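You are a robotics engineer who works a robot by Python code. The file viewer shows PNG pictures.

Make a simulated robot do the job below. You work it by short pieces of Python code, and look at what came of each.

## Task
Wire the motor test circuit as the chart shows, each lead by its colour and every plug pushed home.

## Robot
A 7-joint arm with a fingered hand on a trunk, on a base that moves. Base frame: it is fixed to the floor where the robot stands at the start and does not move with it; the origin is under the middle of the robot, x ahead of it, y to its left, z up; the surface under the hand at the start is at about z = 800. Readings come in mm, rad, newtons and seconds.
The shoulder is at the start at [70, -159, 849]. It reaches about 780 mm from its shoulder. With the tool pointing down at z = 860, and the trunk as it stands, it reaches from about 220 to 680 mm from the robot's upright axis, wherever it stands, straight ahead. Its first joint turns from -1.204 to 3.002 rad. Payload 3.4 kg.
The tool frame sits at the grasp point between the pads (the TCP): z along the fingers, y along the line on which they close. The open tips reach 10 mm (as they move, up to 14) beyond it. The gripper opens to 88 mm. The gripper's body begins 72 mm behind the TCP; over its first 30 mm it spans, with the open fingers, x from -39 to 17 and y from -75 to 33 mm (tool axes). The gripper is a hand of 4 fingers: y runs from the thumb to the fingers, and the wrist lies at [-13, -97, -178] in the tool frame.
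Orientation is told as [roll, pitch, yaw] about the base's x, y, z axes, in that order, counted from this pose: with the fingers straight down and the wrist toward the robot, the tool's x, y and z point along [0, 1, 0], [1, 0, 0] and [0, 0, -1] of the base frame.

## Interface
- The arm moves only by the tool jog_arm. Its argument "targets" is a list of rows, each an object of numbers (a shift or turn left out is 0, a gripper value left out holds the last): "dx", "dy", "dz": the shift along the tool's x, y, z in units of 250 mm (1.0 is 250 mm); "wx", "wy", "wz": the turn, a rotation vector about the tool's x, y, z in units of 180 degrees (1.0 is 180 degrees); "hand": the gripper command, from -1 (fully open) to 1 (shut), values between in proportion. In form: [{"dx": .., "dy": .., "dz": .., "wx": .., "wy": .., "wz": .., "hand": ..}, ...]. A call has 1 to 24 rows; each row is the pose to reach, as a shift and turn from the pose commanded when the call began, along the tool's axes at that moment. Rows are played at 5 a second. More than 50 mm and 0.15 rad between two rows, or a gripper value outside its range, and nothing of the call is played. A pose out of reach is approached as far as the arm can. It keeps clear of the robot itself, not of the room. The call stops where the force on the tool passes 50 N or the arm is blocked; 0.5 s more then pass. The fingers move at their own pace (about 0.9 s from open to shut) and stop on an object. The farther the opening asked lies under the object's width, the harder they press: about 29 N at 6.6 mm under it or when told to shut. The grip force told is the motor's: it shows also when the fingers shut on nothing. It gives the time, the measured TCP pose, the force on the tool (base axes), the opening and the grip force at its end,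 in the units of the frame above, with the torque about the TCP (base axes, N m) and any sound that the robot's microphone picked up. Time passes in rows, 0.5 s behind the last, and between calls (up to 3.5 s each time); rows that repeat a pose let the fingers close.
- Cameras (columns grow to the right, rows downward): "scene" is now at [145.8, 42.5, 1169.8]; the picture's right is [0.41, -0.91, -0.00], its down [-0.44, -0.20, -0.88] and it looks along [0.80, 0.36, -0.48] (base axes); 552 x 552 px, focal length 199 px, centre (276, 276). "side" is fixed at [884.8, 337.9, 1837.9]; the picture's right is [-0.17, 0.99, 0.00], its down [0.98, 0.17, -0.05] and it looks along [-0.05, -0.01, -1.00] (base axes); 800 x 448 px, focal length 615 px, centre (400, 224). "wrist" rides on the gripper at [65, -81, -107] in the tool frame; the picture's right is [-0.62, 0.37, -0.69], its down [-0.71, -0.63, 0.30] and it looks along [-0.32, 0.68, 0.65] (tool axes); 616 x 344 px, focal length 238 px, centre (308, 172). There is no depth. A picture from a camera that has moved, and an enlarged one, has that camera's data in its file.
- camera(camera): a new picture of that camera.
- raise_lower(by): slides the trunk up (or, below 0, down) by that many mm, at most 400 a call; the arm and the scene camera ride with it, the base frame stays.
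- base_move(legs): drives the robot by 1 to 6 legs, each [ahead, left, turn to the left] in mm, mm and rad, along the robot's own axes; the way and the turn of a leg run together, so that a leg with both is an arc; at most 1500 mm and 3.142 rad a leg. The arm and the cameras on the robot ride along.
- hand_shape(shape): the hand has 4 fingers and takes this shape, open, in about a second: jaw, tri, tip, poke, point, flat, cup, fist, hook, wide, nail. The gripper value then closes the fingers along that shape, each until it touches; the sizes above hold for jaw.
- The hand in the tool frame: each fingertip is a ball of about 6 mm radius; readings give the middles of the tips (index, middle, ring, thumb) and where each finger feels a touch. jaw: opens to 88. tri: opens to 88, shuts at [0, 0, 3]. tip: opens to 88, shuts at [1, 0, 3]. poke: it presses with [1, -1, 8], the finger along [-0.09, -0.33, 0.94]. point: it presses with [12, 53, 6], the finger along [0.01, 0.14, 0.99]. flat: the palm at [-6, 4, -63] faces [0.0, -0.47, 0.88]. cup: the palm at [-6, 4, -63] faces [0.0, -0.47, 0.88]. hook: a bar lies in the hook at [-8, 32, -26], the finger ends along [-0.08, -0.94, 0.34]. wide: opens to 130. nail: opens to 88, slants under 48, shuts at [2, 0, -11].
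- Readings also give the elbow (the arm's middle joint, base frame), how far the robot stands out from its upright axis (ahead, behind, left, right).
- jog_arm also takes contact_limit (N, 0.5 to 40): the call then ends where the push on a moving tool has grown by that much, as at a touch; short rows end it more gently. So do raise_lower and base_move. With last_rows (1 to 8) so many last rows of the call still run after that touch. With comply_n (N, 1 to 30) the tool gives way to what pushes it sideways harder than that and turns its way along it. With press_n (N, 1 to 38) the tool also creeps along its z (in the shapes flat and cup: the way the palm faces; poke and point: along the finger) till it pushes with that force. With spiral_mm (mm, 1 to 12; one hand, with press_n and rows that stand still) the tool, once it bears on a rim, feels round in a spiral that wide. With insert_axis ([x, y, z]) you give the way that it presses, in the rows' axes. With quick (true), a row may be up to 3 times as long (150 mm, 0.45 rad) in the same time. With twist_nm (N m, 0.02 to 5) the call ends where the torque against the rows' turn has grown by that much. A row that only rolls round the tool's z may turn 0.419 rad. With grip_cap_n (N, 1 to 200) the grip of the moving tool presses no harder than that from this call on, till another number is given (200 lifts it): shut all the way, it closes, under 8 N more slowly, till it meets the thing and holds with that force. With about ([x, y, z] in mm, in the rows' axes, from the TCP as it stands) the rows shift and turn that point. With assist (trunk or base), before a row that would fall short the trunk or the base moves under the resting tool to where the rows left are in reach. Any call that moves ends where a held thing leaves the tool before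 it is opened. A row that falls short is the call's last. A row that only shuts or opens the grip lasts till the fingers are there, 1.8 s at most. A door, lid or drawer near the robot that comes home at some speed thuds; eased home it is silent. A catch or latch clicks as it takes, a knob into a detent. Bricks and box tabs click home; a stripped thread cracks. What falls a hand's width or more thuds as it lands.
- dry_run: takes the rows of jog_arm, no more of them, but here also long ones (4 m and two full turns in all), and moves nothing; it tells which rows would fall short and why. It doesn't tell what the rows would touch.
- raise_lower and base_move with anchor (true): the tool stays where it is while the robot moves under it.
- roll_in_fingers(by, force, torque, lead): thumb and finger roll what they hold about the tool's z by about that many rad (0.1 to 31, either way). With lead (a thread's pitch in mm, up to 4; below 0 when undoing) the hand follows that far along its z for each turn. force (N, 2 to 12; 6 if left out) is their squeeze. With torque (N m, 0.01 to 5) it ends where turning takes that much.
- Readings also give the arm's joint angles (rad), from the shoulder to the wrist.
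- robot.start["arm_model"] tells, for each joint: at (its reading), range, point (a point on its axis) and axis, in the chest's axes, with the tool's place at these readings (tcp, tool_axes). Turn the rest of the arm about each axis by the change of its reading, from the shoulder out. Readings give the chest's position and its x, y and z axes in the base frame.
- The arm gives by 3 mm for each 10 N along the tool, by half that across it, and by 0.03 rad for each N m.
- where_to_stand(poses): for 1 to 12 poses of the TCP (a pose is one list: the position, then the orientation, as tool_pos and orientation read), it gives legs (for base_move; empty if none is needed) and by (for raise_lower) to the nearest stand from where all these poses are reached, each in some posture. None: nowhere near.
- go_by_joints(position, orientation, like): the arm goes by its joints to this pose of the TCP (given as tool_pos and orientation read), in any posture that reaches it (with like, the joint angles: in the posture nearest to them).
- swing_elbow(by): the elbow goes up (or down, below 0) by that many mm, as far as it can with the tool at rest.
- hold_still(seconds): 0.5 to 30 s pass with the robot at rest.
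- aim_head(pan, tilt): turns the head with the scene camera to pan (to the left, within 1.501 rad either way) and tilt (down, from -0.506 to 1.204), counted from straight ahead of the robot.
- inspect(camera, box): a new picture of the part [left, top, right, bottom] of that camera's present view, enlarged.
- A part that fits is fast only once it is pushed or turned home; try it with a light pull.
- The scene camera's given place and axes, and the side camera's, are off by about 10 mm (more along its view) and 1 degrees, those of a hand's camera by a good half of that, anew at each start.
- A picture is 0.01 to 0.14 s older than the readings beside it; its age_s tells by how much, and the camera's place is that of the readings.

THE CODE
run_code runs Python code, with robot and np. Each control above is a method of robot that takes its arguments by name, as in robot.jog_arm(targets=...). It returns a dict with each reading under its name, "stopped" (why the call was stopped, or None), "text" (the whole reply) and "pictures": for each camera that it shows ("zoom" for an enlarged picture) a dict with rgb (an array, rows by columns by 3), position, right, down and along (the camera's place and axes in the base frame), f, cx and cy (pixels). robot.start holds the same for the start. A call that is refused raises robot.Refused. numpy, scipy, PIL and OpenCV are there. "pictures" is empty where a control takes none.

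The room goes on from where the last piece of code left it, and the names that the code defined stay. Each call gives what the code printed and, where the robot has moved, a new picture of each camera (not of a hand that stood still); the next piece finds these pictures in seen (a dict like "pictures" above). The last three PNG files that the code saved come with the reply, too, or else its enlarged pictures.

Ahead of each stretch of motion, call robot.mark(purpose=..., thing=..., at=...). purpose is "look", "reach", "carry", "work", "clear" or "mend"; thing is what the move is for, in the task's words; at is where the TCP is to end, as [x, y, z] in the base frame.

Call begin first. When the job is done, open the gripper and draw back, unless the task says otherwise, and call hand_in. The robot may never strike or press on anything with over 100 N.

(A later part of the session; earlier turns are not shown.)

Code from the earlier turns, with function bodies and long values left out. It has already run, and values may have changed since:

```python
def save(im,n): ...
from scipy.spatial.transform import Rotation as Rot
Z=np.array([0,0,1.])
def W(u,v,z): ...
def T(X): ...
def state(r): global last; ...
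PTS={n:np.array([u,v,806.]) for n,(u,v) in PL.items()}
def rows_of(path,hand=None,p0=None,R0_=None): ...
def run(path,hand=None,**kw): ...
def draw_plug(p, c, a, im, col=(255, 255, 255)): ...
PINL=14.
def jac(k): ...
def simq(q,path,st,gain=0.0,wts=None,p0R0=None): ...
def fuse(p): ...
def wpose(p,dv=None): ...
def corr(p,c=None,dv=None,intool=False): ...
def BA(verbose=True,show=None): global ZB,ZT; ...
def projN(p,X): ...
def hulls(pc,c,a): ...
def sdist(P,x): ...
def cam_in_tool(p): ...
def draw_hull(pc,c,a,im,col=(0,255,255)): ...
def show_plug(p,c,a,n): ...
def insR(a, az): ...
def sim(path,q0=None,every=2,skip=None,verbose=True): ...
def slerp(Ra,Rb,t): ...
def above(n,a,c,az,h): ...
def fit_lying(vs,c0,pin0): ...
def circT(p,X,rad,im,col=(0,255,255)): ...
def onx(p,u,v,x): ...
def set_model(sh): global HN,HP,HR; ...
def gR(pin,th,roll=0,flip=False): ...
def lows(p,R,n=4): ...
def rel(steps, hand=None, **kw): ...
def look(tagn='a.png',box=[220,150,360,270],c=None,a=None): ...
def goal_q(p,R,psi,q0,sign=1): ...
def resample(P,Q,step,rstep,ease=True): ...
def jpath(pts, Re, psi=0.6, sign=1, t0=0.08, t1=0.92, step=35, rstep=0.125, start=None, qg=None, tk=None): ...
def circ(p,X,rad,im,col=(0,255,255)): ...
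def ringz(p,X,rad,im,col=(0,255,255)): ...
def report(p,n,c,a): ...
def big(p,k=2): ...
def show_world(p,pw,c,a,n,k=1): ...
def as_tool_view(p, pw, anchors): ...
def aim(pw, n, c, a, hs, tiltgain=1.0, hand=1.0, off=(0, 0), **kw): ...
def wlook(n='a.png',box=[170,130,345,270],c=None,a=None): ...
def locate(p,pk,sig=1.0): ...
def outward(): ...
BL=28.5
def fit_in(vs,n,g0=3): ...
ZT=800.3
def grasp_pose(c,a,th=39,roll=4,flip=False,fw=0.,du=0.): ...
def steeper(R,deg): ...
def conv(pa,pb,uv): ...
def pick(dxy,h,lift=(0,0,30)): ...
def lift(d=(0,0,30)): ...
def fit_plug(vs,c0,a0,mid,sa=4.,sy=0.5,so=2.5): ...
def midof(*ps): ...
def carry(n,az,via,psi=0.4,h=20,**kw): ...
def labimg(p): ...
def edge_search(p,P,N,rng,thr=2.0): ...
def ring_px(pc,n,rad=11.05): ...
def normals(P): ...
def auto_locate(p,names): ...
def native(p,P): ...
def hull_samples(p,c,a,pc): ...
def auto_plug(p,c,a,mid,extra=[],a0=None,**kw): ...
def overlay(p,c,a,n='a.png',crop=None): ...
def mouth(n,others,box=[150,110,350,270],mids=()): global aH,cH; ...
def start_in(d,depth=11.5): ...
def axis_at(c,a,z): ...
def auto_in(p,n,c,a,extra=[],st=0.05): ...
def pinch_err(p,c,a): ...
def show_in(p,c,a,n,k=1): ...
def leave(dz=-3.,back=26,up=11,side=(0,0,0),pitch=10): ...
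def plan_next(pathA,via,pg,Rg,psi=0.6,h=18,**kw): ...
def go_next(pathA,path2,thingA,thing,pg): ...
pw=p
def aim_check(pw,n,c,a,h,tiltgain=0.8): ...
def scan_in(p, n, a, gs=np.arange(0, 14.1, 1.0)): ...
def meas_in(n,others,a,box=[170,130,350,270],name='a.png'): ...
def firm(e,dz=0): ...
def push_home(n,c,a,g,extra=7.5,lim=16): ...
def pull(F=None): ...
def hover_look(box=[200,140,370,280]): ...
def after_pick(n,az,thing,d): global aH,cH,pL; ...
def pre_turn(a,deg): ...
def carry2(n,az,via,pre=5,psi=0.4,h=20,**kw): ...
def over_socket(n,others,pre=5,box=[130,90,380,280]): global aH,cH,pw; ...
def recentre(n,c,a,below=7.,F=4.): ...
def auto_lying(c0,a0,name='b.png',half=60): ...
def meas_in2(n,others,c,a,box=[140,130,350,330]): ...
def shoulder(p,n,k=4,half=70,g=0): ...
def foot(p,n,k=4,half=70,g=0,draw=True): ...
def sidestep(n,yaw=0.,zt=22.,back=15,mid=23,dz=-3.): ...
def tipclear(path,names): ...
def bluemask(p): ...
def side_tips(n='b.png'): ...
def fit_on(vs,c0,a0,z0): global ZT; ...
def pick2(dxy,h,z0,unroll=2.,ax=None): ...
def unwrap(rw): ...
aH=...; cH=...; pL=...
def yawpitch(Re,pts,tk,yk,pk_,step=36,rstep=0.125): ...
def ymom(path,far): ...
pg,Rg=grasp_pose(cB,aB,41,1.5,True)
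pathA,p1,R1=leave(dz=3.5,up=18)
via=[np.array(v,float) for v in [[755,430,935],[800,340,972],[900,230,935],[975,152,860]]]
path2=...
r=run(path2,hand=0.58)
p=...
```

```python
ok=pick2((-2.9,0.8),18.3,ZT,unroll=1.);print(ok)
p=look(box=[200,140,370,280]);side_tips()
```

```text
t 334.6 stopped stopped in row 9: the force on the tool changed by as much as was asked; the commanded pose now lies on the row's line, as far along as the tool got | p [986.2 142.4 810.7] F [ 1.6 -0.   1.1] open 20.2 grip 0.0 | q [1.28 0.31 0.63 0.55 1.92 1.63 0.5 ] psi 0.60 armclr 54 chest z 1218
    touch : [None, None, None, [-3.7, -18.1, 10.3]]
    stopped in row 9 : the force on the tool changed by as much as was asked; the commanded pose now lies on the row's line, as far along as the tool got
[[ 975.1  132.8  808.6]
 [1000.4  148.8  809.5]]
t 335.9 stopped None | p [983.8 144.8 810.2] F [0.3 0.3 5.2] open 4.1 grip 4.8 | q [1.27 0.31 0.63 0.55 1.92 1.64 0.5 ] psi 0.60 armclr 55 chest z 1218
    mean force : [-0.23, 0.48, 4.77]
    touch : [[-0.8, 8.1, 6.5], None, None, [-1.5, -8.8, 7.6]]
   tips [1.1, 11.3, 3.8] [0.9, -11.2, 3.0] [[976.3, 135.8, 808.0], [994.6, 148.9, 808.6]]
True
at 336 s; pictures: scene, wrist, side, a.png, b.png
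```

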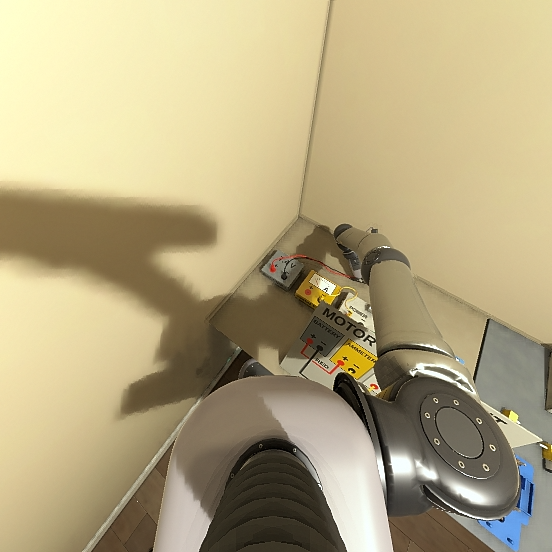

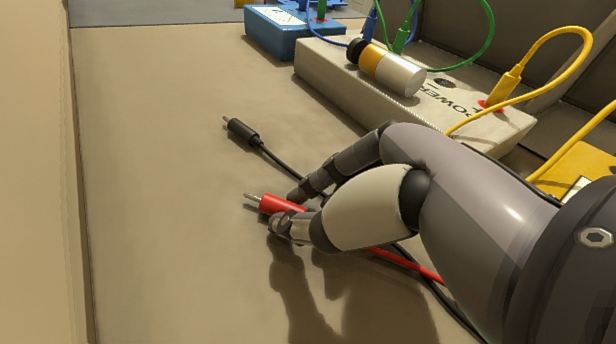

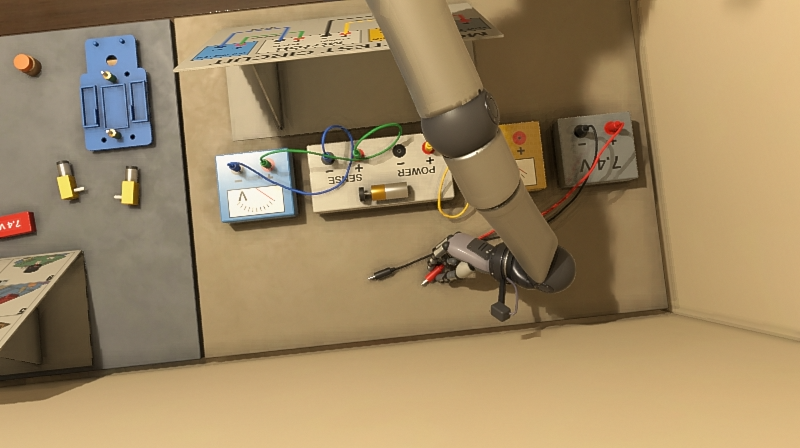

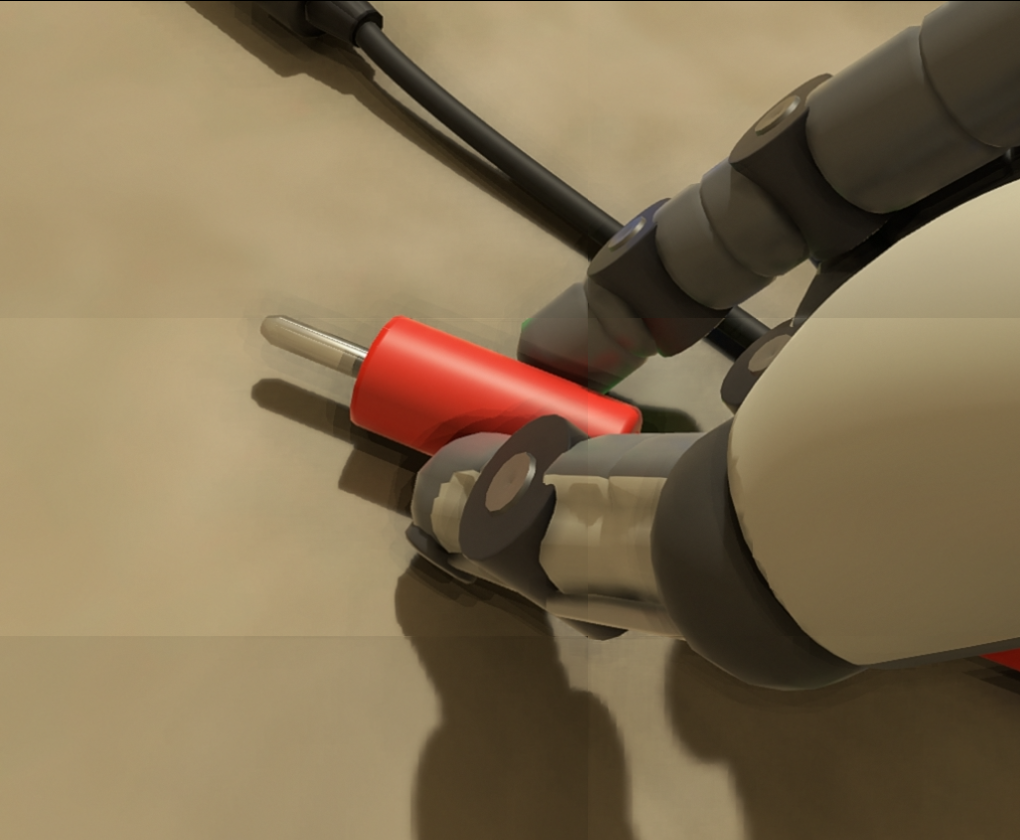

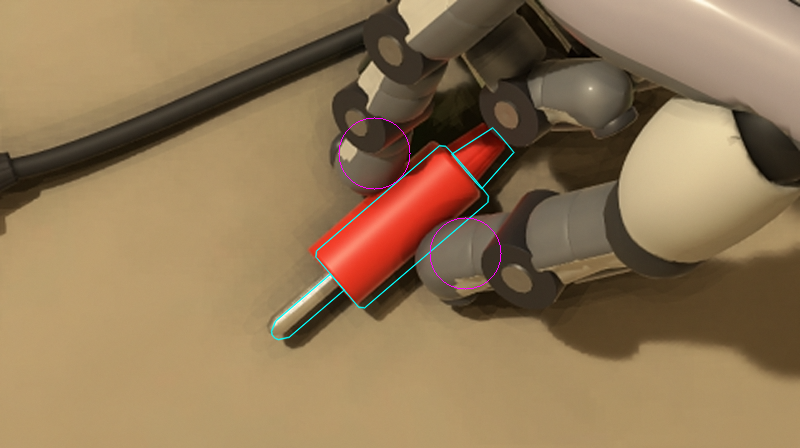

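```python
after_pick('Ap',35,'free plug of the red lead to ammeter plus',(-4,4,30))
```

```text
t 338.3 stopped None | p [980.6 146.3 839.8] F [-0.5  0.8 -0.1] open 4.5 grip 2.7 | q [1.42 0.38 0.62 0.79 1.91 1.65 0.6 ] psi 0.64 armclr 60 chest z 1218
    touch : [[0.7, 7.4, 4.5], None, None, [-0.6, -5.0, 3.8]]
   tips [1.1, 11.3, 3.8] [0.5, -9.8, 2.7] [[973.1, 137.3, 837.5], [990.0, 150.1, 838.2]]
c [1.03 1.45 8.2 ] a [ 0.756 -0.066  0.651] tip [22.4  -0.42 26.59] sd [0.26 0.43 0.61] [0.9 0.7] rms 0.68 change 4.5 deg out,y,along [3.6 0.9 3.4]
at 338 s; pictures: scene, wrist, side, a.png
```

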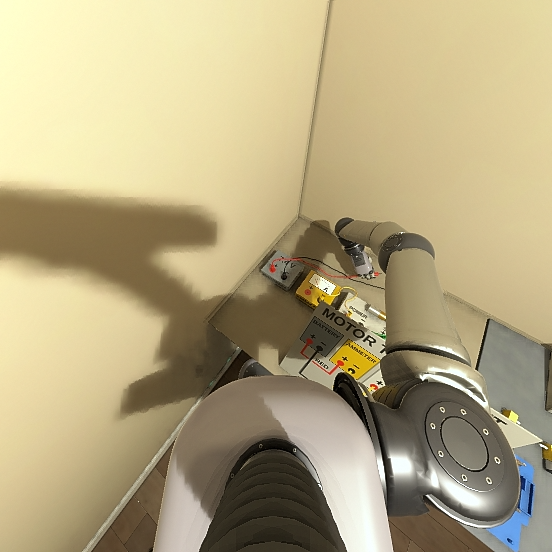

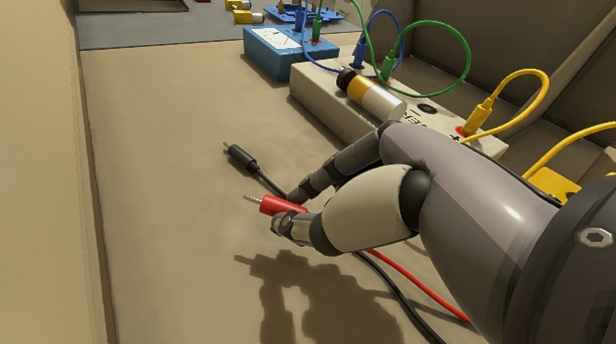

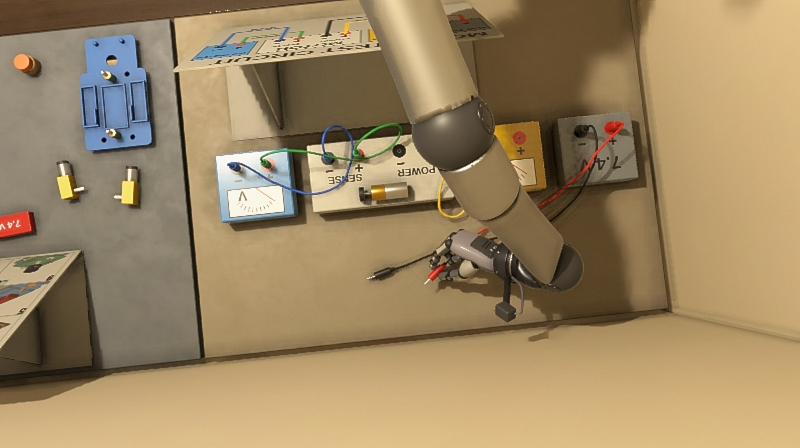

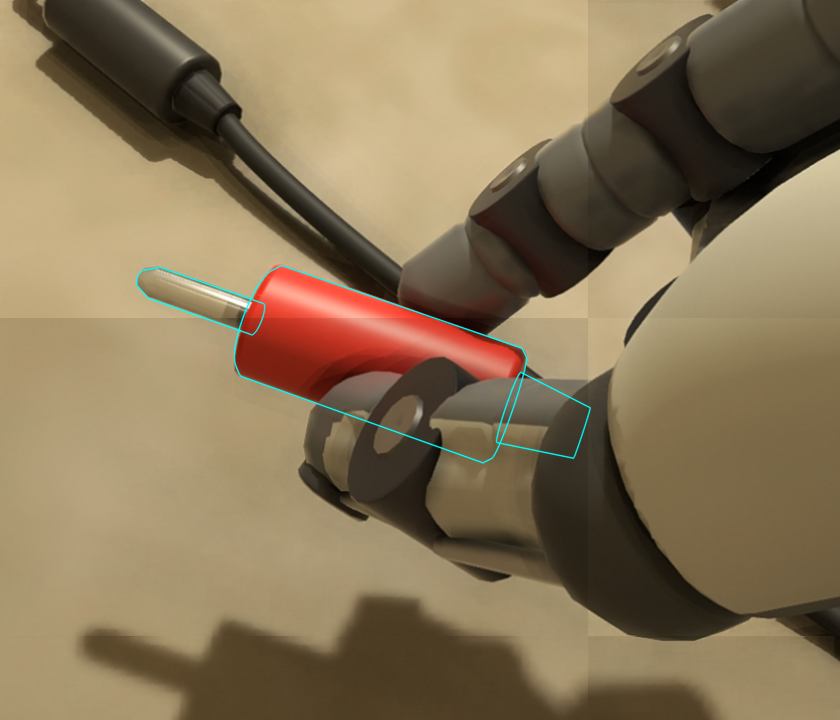

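```python
aP=pre_turn(aH,2);az=35
pe,Re=above('Ap',aP,cH,az,20);print(pe,lows(*above('Ap',aP,cH,az,-9)))
pts=[np.array(x,float) for x in ([940,182,893],[868,252,932],[803,293,925])]+[pe]
path=jpath(pts,Re,psi=0.7,t0=0.03,t1=0.85,rstep=0.11,step=30)
sim(path)
for pp,R in path[::2]:
    ax=R@aH;y=R[:,1];print(pp.round(0),'pitch %.0f'%np.degrees(np.arcsin(-ax[2])),'y az %.0f el %.0f'%(np.degrees(np.arctan2(y[1],y[0])),np.degrees(np.arcsin(y[2]))))
```

```text
[788.54477683 301.00085465 895.02530833] [('DIP', np.float64(16.7)), ('PIP', np.float64(18.1)), ('thIP', np.float64(23.1)), ('mid', np.float64(31.9))]
0 [974. 151. 850.] [1.46 0.4  0.62 0.86 1.91 1.66 0.62] psi 0.66 arm 65 env 36 cam low 48 DIP lim 0.35 err 0.0 dq 0.00
2 [954. 170. 879.] [1.57 0.45 0.66 1.02 1.95 1.73 0.49] psi 0.73 arm 71 env 37 cam low 73 ring lim 0.28 err 0.1 dq 0.07
4 [937. 184. 895.] [1.62 0.47 0.71 1.06 2.   1.79 0.33] psi 0.79 arm 73 env 37 cam low 77 DIP lim 0.22 err 0.1 dq 0.08
6 [922. 200. 908.] [1.63 0.49 0.76 1.08 2.04 1.85 0.16] psi 0.84 arm 72 env 38 cam low 82 DIP lim 0.16 err 0.1 dq 0.09
8 [907. 216. 919.] [ 1.63  0.49  0.8   1.07  2.08  1.91 -0.02] psi 0.89 arm 71 env 42 cam low 89 DIP lim 0.09 err 0.1 dq 0.09
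10 [891. 232. 927.] [ 1.62  0.48  0.85  1.04  2.13  1.97 -0.19] psi 0.93 arm 71 env 50 cam low 91 thIP lim 0.04 err 0.1 dq 0.09
12 [873. 248. 932.] [ 1.59  0.46  0.9   1.01  2.17  2.01 -0.36] psi 0.96 arm 72 env 62 cam low 90 thIP lim 0.00 err 3.5 dq 0.08
14 [851. 264. 932.] [ 1.57  0.43  0.9   1.    2.24  2.01 -0.52] psi 0.97 arm 79 env 82 camcable low 81 DIP lim 0.00 err 10.2 dq 0.08
16 [819. 284. 928.] [ 1.54  0.4   0.92  1.01  2.32  2.01 -0.65] psi 0.99 arm 97 env 101 wrist low 57 DIP lim 0.00 err 7.4 dq 0.06
18 [791. 300. 903.] [ 1.48  0.35  0.94  1.01  2.34  1.97 -0.65] psi 1.01 arm 92 env 100 wrist low 30 DIP lim 0.04 err 0.0 dq 0.04
19 [789. 301. 895.] [ 1.46  0.34  0.93  0.99  2.34  1.96 -0.65] psi 1.01 arm 89 env 98 wrist low 24 DIP lim 0.05 err 0.0 dq 0.02
n 20 min arm 65 env 36 low 24 lim 0.00 | max err 10.2 dq 0.10 end [ 1.46  0.34  0.93  0.99  2.34  1.96 -0.65] psi 1.01 arm 89 env 98 wrist low 24 DIP
[974. 151. 850.] pitch 1 y az -146 el -0
[954. 170. 879.] pitch 11 y az -141 el 6
[937. 184. 895.] pitch 21 y az -135 el 12
[922. 200. 908.] pitch 32 y az -128 el 15
[907. 216. 919.] pitch 43 y az -121 el 17
[891. 232. 927.] pitch 54 y az -113 el 16
[873. 248. 932.] pitch 66 y az -106 el 14
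[851. 264. 932.] pitch 77 y az -100 el 11
[819. 284. 928.] pitch 88 y az -95 el 5
[791. 300. 903.] pitch 88 y az -94 el 4
at 338 s; pictures: none, as the robot has not moved
```

```python
far=np.array([900,325,830.])
print('jpath',ymom(path,far));print(robot.dry_run(targets=rows_of(path))['text'][:200])
path3=yawpitch(Re,pts,[.3,.6,.85,1],[.45,.88,1,1],[.2,.58,.95,1],step=30,rstep=0.11)
sim(path3,every=3);print(ymom(path3,far));print(robot.dry_run(targets=rows_of(path3))['text'][:300])
def rel_cord(path,far):
    o=[]
    for pp,R in path:
        c=far-pp;c/=np.linalg.norm(c);out=np.cross(R@aH,R[:,1]);out*=np.sign(out@R[:,2]);o.append(round(float(c@out),2))
    return o
print(rel_cord(path,far));print(rel_cord(path3,far))
```

```text
jpath [0.08, 0.2, 0.3, 0.38, 0.45, 0.51, 0.56, 0.59, 0.61, 0.61, 0.57, 0.48, 0.32, 0.06, -0.33, -0.78, -1.1, -1.2, -1.18, -1.16]
every row is in reach
fingertips at the last pose, as now bent (base frame): [[679.0, 490.0, 891.0], [708.0, 513.0, 927.0], [704.0, 515.0, 942.0], [675.0, 511.0, 891.0]]
yaw 52 pitch 92
0 [978. 149. 846.] [1.47 0.41 0.62 0.9  1.89 1.62 0.61] psi 0.65 arm 68 env 35 cam low 44 DIP lim 0.39 err 0.0 dq 0.00
3 [953. 170. 881.] [1.72 0.54 0.62 1.34 1.8  1.55 0.53] psi 0.76 arm 110 env 58 cam low 70 ring lim 0.46 err 0.1 dq 0.11
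6 [924. 198. 906.] [1.83 0.61 0.67 1.52 1.82 1.55 0.31] psi 0.86 arm 129 env 75 cam low 78 DIP lim 0.45 err 0.1 dq 0.08
9 [892. 231. 926.] [1.85 0.62 0.76 1.54 1.92 1.62 0.04] psi 0.93 arm 131 env 88 cam low 87 DIP lim 0.39 err 0.1 dq 0.09
12 [858. 260. 932.] [ 1.77  0.57  0.85  1.43  2.07  1.73 -0.22] psi 0.98 arm 125 env 101 cam low 84 DIP lim 0.28 err 0.1 dq 0.08
15 [824. 281. 929.] [ 1.65  0.49  0.92  1.24  2.22  1.87 -0.46] psi 1.02 arm 113 env 118 cam low 60 DIP lim 0.14 err 0.1 dq 0.07
18 [790. 300. 904.] [ 1.47  0.36  0.96  1.02  2.32  1.97 -0.63] psi 1.03 arm 91 env 99 wrist low 30 DIP lim 0.03 err 0.1 dq 0.07
19 [789. 301. 895.] [ 1.45  0.35  0.96  0.99  2.32  1.97 -0.64] psi 1.03 arm 88 env 98 wrist low 24 DIP lim 0.04 err 0.0 dq 0.03
n 20 min arm 68 env 35 low 24 lim 0.03 | max err 0.1 dq 0.19 end [ 1.45  0.35  0.96  0.99  2.32  1.97 -0.64] psi 1.03 arm 88 env 98 wrist low 24 DIP
[0.07, 0.17, 0.26, 0.35, 0.45, 0.53, 0.62, 0.69, 0.75, 0.79, 0.78, 0.69, 0.45, 0.02, -0.53, -0.95, -1.15, -1.21, -1.18, -1.16]
every row is in reach
fingertips at the last pose, as now bent (base frame): [[679.0, 490.0, 891.0], [708.0, 513.0, 927.0], [704.0, 515.0, 942.0], [675.0, 511.0, 891.0]]
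[0.12, 0.28, 0.4, 0.5, 0.57, 0.61, 0.64, 0.64, 0.61, 0.55, 0.46, 0.34, 0.2, 0.03, -0.16, -0.37, -0.57, -0.74, -0.82, -0.85]
[0.1, 0.23, 0.35, 0.46, 0.55, 0.63, 0.68, 0.69, 0.67, 0.61, 0.51, 0.36, 0.19, 0.01, -0.18, -0.36, -0.53, -0.71, -0.82, -0.85]
at 338 s; pictures: scene, wrist, side
```

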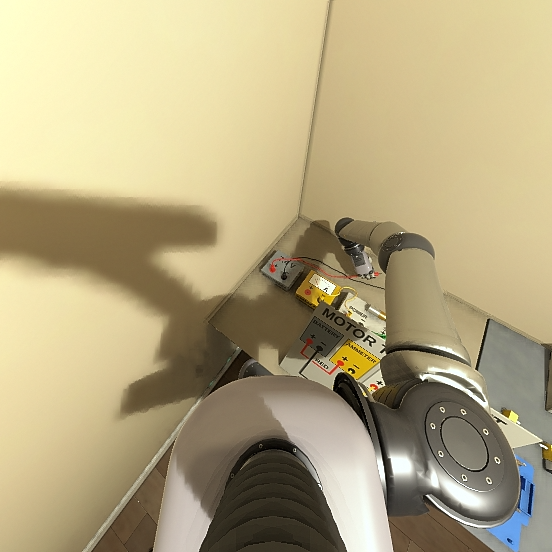

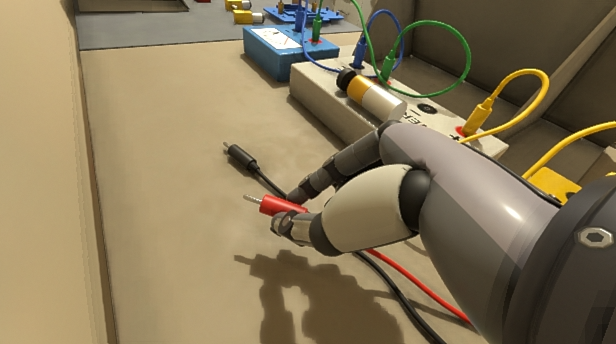

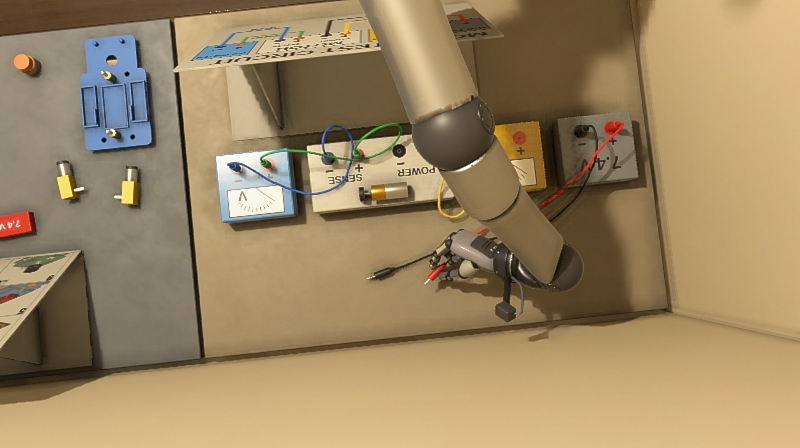

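```python
pts=[np.array(x,float) for x in ([935,180,888],[866,245,924],[806,290,922])]+[pe]
path3=yawpitch(Re,pts,[.3,.6,.85,1],[.5,.92,1,1],[.05,.38,.92,1],step=30,rstep=0.12)
sim(path3,every=3);print(ymom(path3,far))
t=robot.dry_run(targets=rows_of(path3))['text'];print(t[:60],len(path3))
if 'every row is in reach' in t:
    r=run(path3,hand=1.0)
    d,ax=over_socket('Ap',[],2)
```

```text
yaw 52 pitch 92
0 [977. 148. 845.] [1.47 0.4  0.61 0.9  1.88 1.62 0.62] psi 0.65 arm 71 env 38 cam low 43 DIP lim 0.39 err 0.0 dq 0.00
3 [944. 172. 880.] [1.73 0.47 0.55 1.44 1.71 1.53 0.7 ] psi 0.70 arm 122 env 90 cam low 58 ring lim 0.47 err 0.1 dq 0.15
6 [907. 207. 909.] [1.88 0.51 0.59 1.72 1.67 1.51 0.57] psi 0.79 arm 128 env 128 cam low 72 DIP lim 0.50 err 0.1 dq 0.08
9 [873. 239. 923.] [1.91 0.54 0.69 1.74 1.79 1.54 0.26] psi 0.88 arm 135 env 135 flange low 81 DIP lim 0.47 err 0.1 dq 0.11
12 [846. 261. 924.] [ 1.83  0.54  0.79  1.59  1.98  1.62 -0.05] psi 0.95 arm 130 env 130 cam low 71 DIP lim 0.38 err 0.1 dq 0.10
15 [826. 276. 923.] [ 1.71  0.5   0.87  1.37  2.16  1.77 -0.34] psi 0.99 arm 117 env 121 wrist low 56 DIP lim 0.24 err 0.1 dq 0.09
18 [799. 295. 917.] [ 1.54  0.4   0.94  1.1   2.32  1.95 -0.59] psi 1.02 arm 100 env 104 wrist low 41 DIP lim 0.06 err 0.1 dq 0.10
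20 [789. 301. 895.] [ 1.45  0.34  0.94  0.99  2.33  1.96 -0.65] psi 1.02 arm 89 env 98 wrist low 24 DIP lim 0.04 err 0.0 dq 0.03
n 21 min arm 71 env 38 low 24 lim 0.04 | max err 0.1 dq 0.22 end [ 1.45  0.34  0.94  0.99  2.33  1.96 -0.65] psi 1.02 arm 89 env 98 wrist low 24 DIP
[0.06, 0.12, 0.19, 0.27, 0.36, 0.47, 0.58, 0.67, 0.74, 0.78, 0.76, 0.66, 0.46, 0.13, -0.31, -0.72, -1.0, -1.15, -1.2, -1.18, -1.16]
every row is in reach
fingertips at the last pose, as now be 21
t 342.8 stopped None | p [790.8 301.  893.3] F [ 0.4  0.4 -0.4] open 5.2 grip 3.1 | q [ 1.46  0.34  0.94  0.99  2.33  1.96 -0.66] psi 1.01 armclr 89 chest z 1218
    touch : [[0.2, 6.7, 5.4], None, None, [1.0, -5.1, 4.1]]
view fix [ 0.01  0.01 -0.  ] [-0.79 -0.07  0.56] inliers 48 of 48
c [1.38 1.03 8.57] a [ 0.712 -0.     0.702] tip [21.49  1.02 28.41] sd [0.27 0.46 0.65] [1.1 0.8] rms 1.15 change 7.0 deg out,y,along [3.3 0.7 3.9]
pin tip - socket [-2.18 -1.29 18.61] axis [-0.107 -0.06  -0.992]
-9 [('DIP', np.float64(16.2)), ('PIP', np.float64(16.8)), ('thIP', np.float64(26.3)), ('mid', np.float64(30.1))]
at 343 s; pictures: scene, wrist, side, a.png
```

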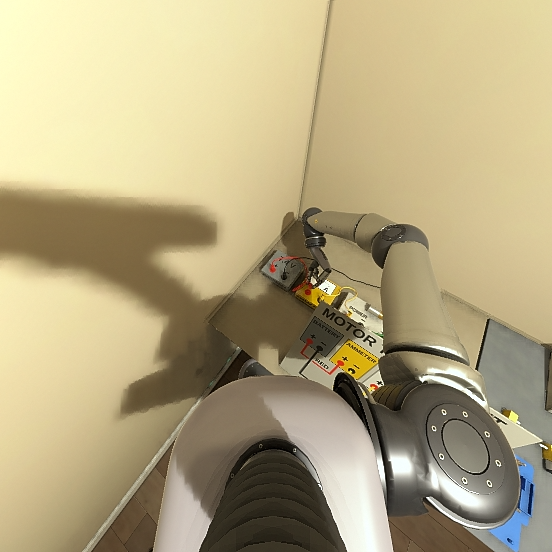

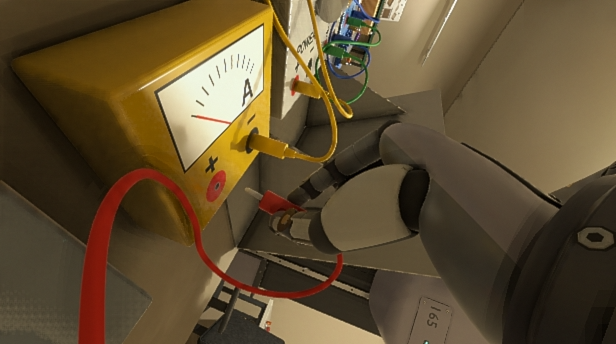

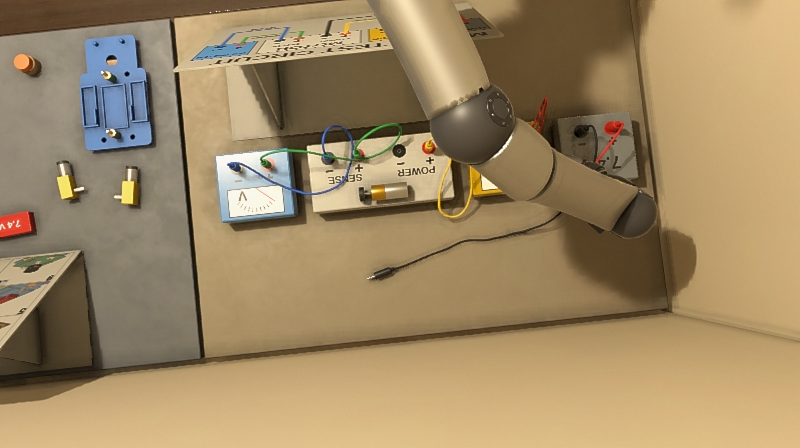

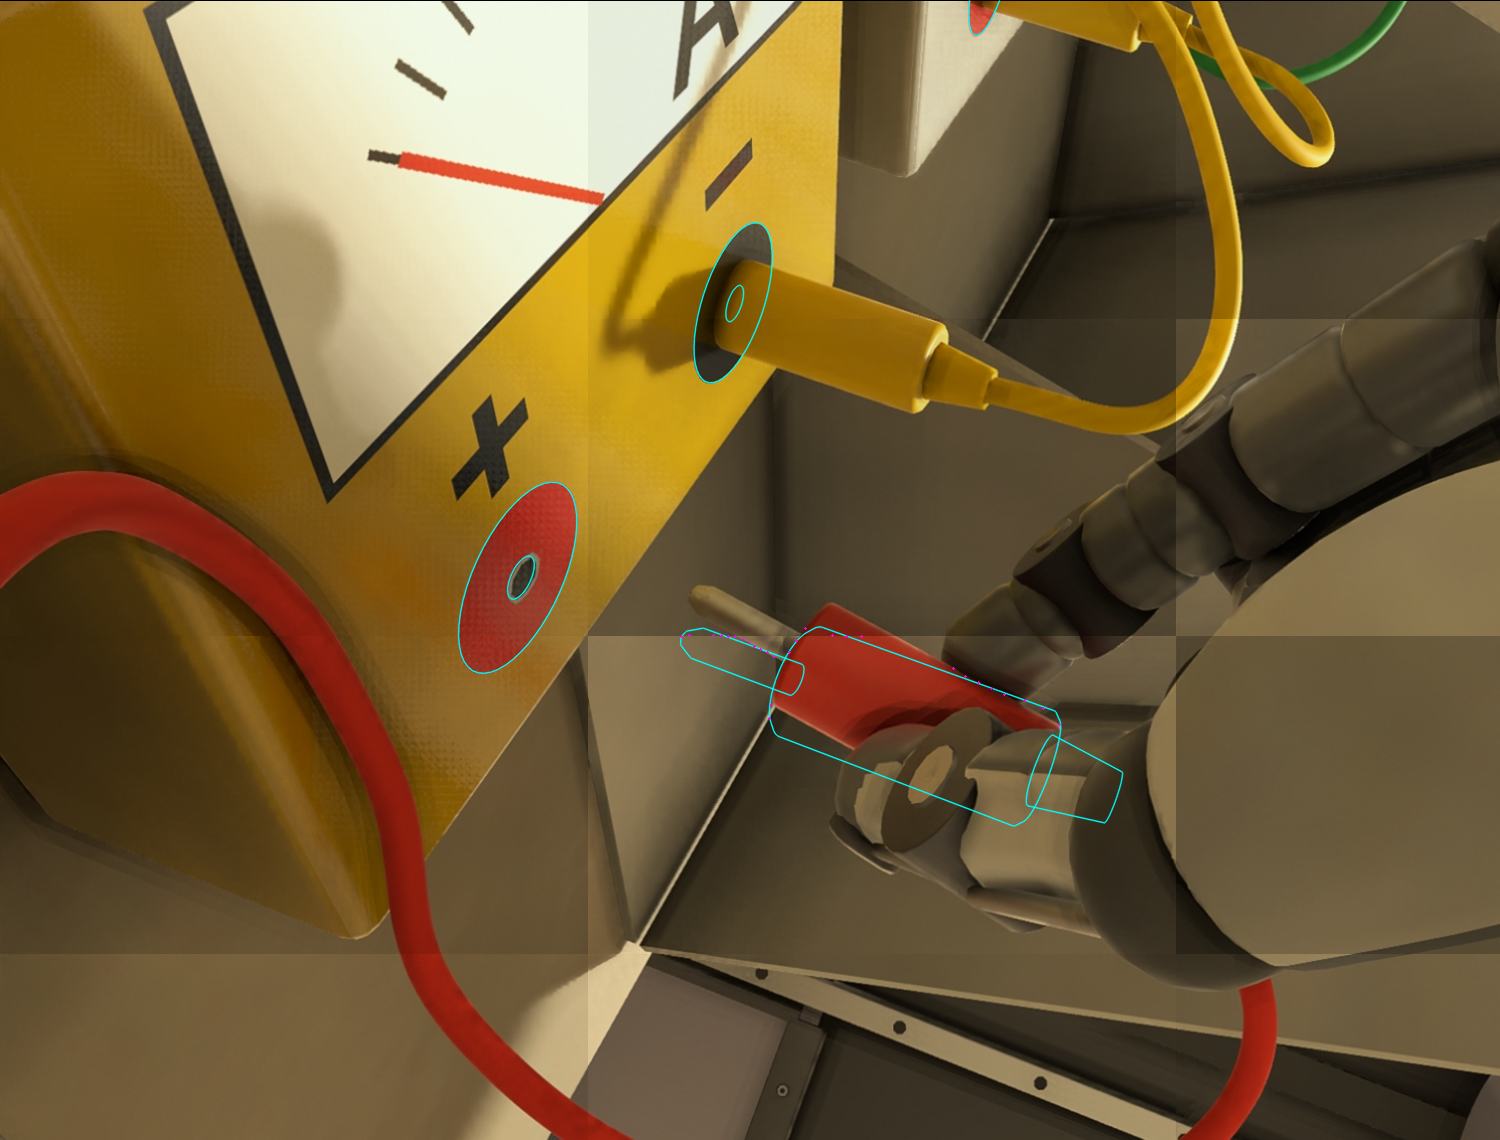

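```python
a0=np.array([0.756,-0.066,0.651]);c0=np.array([1.03,1.45,8.2])
for deg in (10,14,18):
    cH,aH=auto_plug(pw,np.array([2.,1.,7.]),pre_turn(a0,deg),midof(pw,pL));d,ax=report(pw,'Ap',cH,aH)
overlay(pw,cH,aH)
```

```text
c [2.02 0.99 7.22] a [0.826 0.05  0.561] tip [25.35  2.42 23.08] sd [0.22 0.4  0.58] [0.9 0.6] rms 0.52 change 7.5 deg out,y,along [2.5 0.5 3. ]
pin tip - socket [ 4.3  -3.05 19.02] axis [ 0.071 -0.121 -0.99 ]
c [2.   0.98 7.2 ] a [0.827 0.049 0.56 ] tip [25.37  2.36 23.02] sd [0.22 0.41 0.59] [1.  0.7] rms 0.54 change 9.9 deg out,y,along [2.5 0.5 3. ]
pin tip - socket [ 4.36 -3.   19.04] axis [ 0.073 -0.12  -0.99 ]
c [2.01 0.99 7.2 ] a [0.827 0.049 0.56 ] tip [25.37  2.37 23.02] sd [0.22 0.41 0.59] [1.  0.7] rms 0.56 change 13.1 deg out,y,along [2.4 0.5 3. ]
pin tip - socket [ 4.36 -3.01 19.03] axis [ 0.073 -0.12  -0.99 ]
at 343 s; pictures: a.png
```

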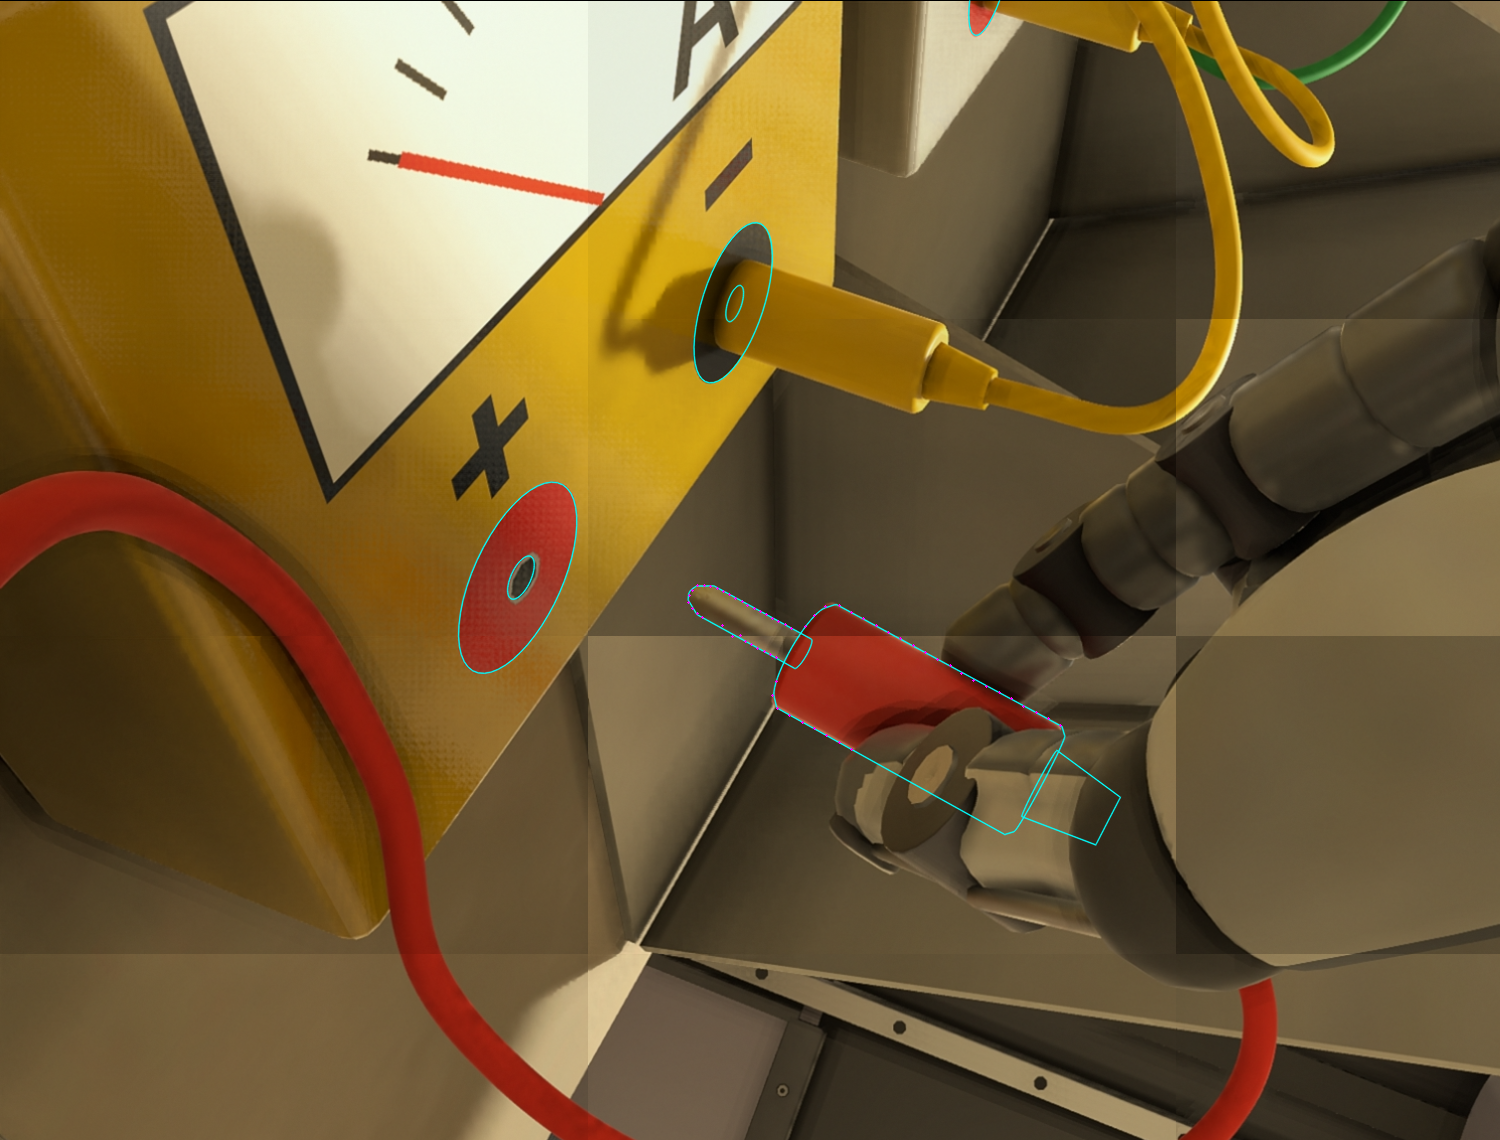

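```python
aim_check(pw,'Ap',cH,aH,-9,0.85)
pt,Rt=wpose(pw);axv=Rt@aH;rv=np.cross(axv,-Z);rv=rv/np.linalg.norm(rv)*np.arcsin(np.linalg.norm(rv))*0.85
Rn=Rot.from_rotvec(rv).as_matrix()@Rt
pp=[(PTS['Ap']+Z*h-Rn@(cH+aH*(BL/2+PINL)),Rn) for h in (15,10,5,2,-5,-12,-18)]
sim(pp,every=1,skip='Ap');print(robot.dry_run(targets=rows_of(pp))['text'][:200])
save(np.hstack([shoulder(pw,'Am'),foot(pw,'Am')]),'a.png')
```

```text
-9 [('DIP', np.float64(15.7)), ('PIP', np.float64(16.2)), ('thIP', np.float64(24.6)), ('mid', np.float64(28.5))]
0 [787. 301. 890.] [ 1.44  0.38  0.96  1.    2.33  1.93 -0.75] psi 1.03 arm 87 env 110 wrist low 19 DIP lim 0.08 err 0.1 dq 0.00
1 [787. 301. 885.] [ 1.42  0.37  0.96  0.98  2.33  1.93 -0.76] psi 1.03 arm 84 env 110 wrist low 17 DIP lim 0.08 err 0.0 dq 0.02
2 [787. 301. 880.] [ 1.41  0.36  0.96  0.96  2.33  1.92 -0.77] psi 1.02 arm 82 env 110 wrist low 16 DIP lim 0.08 err 0.0 dq 0.02
3 [787. 301. 877.] [ 1.4   0.35  0.96  0.95  2.33  1.92 -0.78] psi 1.02 arm 81 env 110 wrist low 15 DIP lim 0.08 err 0.0 dq 0.01
4 [787. 301. 870.] [ 1.39  0.34  0.95  0.92  2.32  1.92 -0.79] psi 1.02 arm 77 env 110 wrist low 15 DIP lim 0.09 err 0.0 dq 0.03
5 [787. 301. 863.] [ 1.37  0.33  0.95  0.89  2.32  1.92 -0.81] psi 1.01 arm 74 env 110 wrist low 15 DIP lim 0.09 err 0.0 dq 0.03
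6 [787. 301. 857.] [ 1.35  0.31  0.95  0.86  2.31  1.92 -0.82] psi 1.01 arm 71 env 110 wrist low 10 DIP lim 0.09 err 0.0 dq 0.03
n 7 min arm 71 env 110 low 10 lim 0.08 | max err 0.1 dq 0.03 end [ 1.35  0.31  0.95  0.86  2.31  1.92 -0.82] psi 1.01 arm 71 env 110 wrist low 10 DIP
every row is in reach
fingertips at the last pose, as now bent (base frame): [[675.0, 490.0, 855.0], [708.0, 509.0, 889.0], [705.0, 510.0, 904.0], [673.0, 510.0, 854.0]]
at 343 s; pictures: scene, wrist, side, a.png
```

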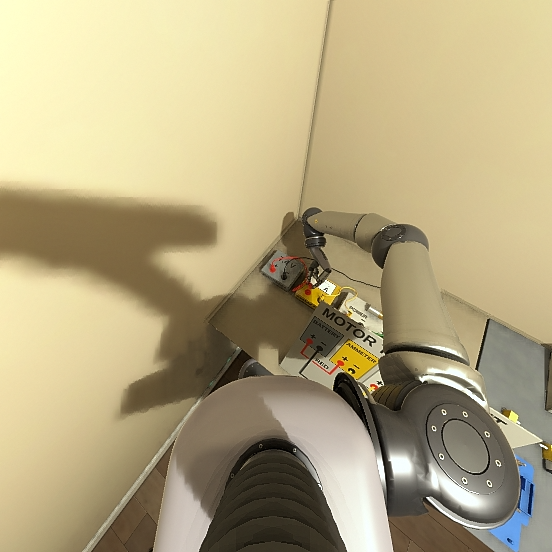

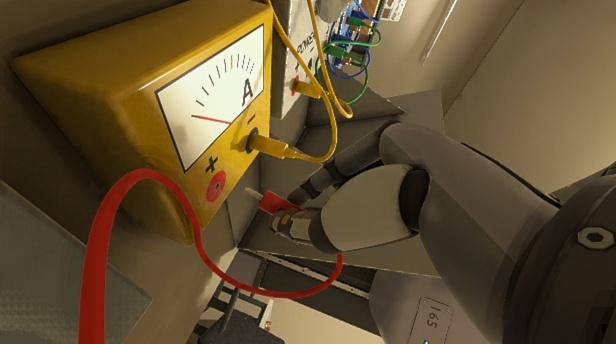

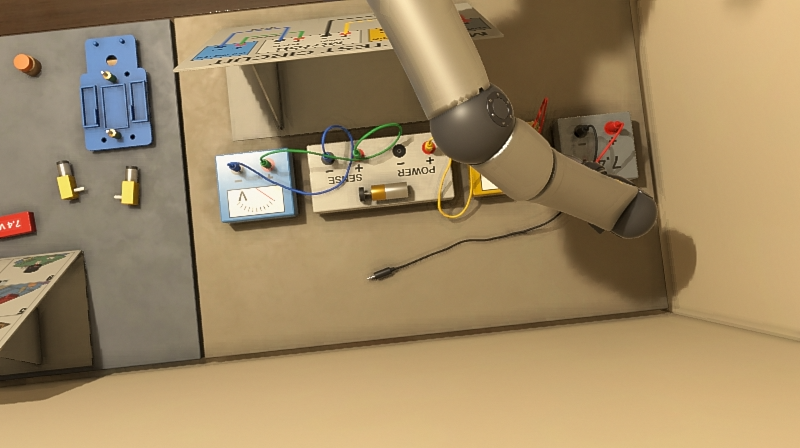

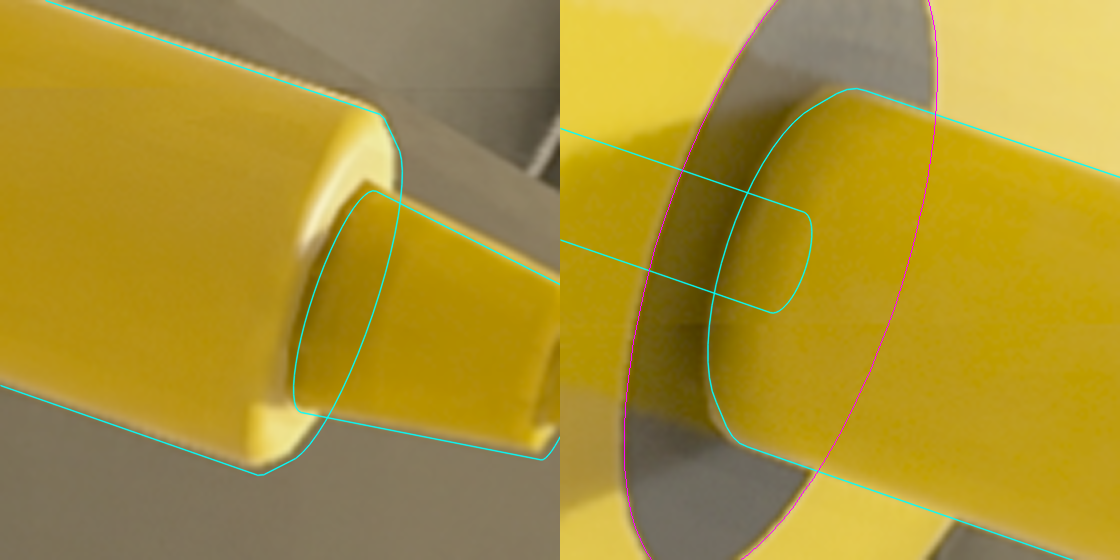

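```python
r=aim(pw,'Ap',cH,aH,[16,11.5,7,3.8,2.3],tiltgain=0.85)
p,d,ax=mouth('Ap',[],mids=(pL,pw))
```

```text
t 344.2 stopped None | p [787.8 301.7 876. ] F [ 0.5 -0.7  0.3] open 5.2 grip 3.2 | q [ 1.41  0.36  0.96  0.95  2.33  1.92 -0.77] psi 1.03 armclr 81 chest z 1218
    touch : [[0.0, 7.4, 5.1], None, None, [0.9, -4.8, 4.1]]
   tips [0.2, 9.9, 4.1] [2.0, -10.0, 3.3]
view fix [0. 0. 0.] [-0.47 -0.33  0.93] inliers 46 of 48
c [2.03 0.98 7.23] a [0.825 0.055 0.563] tip [25.33  2.54 23.13] sd [0.21 0.41 0.59] [0.8 0.5] rms 0.57 change 0.4 deg out,y,along [2.5 0.6 3. ]
pin tip - socket [0.36 0.34 2.13] axis [ 0.007 -0.029 -1.   ]
at 344 s; pictures: scene, wrist, side, a.png
```

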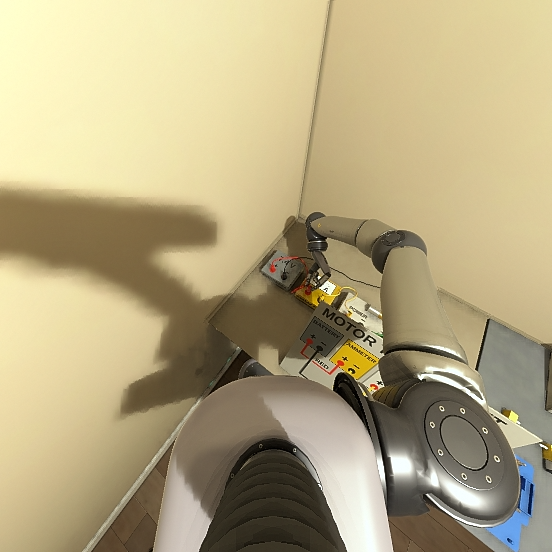

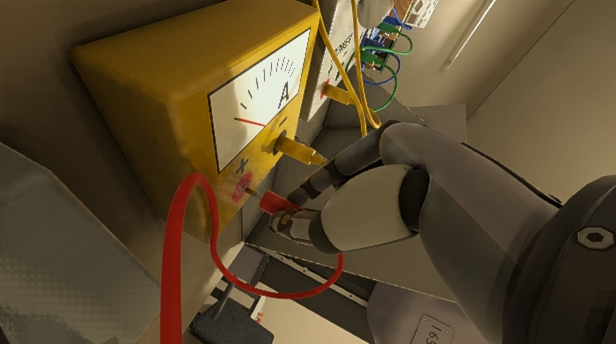

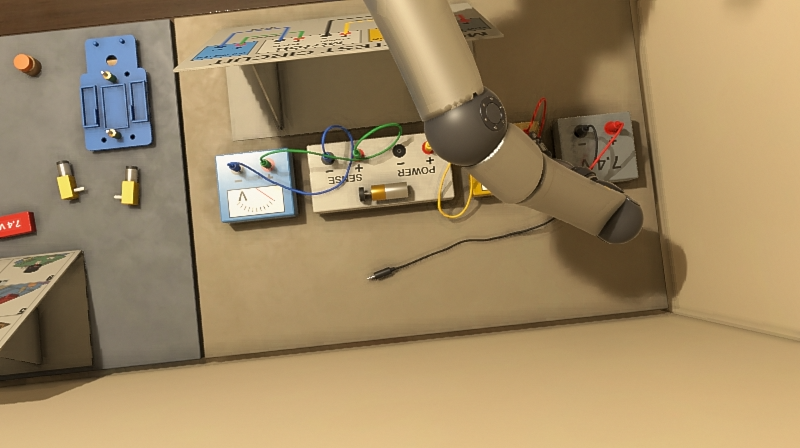

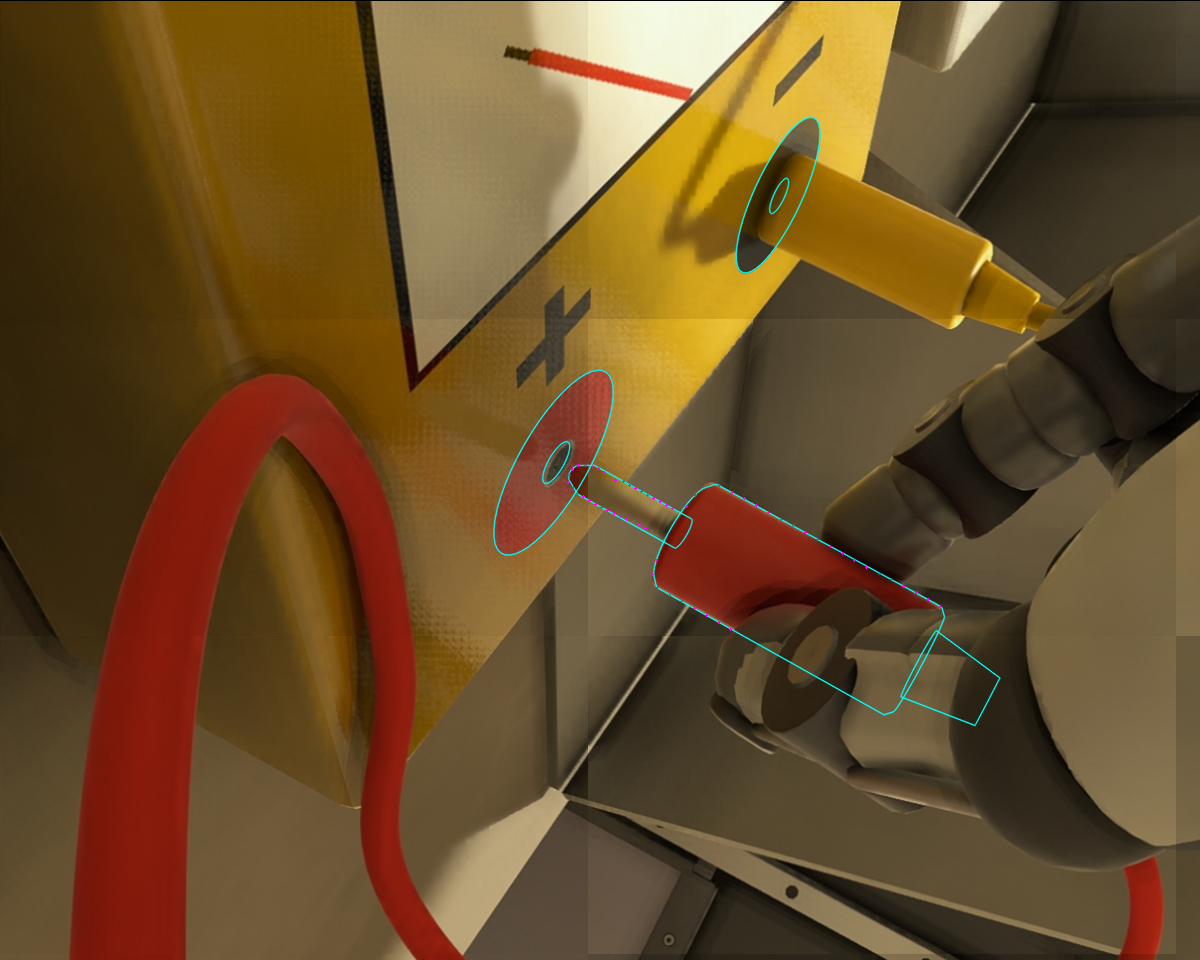

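```python
robot.mark(purpose='work',thing='red lead plug into ammeter plus',at=list(W(*(state(last)[0]-Z*16.2))))
r=start_in(d,11.5)
p=wlook(box=[140,100,350,300]);auto_locate(p,['Ap']);cI,aI,g=auto_in(p,'Ap',PTS['Ap']+Z*(6.5+BL/2),-Z);e=pinch_err(p,cI,aI);show_in(p,cI,aI,'a.png')
```

```text
t 346.5 stopped None | p [786.  299.9 864.4] F [-0.1 -0.1  3.6] open 7.0 grip 5.3 | q [ 1.38  0.34  0.96  0.91  2.32  1.92 -0.79] psi 1.02 armclr 77 chest z 1219
    mean force : [0.4, -0.55, 5.14]
    touch : [[0.3, 6.4, 4.3], None, None, [-0.6, -5.2, 3.9]]
   tips [0.7, 9.4, 3.3] [0.1, -9.9, 3.8] [[783.1, 290.7, 861.7], [783.6, 310.0, 862.4]]
view fix [ 0.01  0.01 -0.  ] [-0.55  0.12  0.69] inliers 45 of 48
Ap gap 6.25 axis [ 0.102 -0.021 -0.995] rms 0.99
pinch [783.9 300.7 863.2] plug axis - pinch [-3.54 -0.7   0.  ] outward 3.47 y 0.93 below shoulder 12.3
at 347 s; pictures: scene, wrist, side, a.png
```

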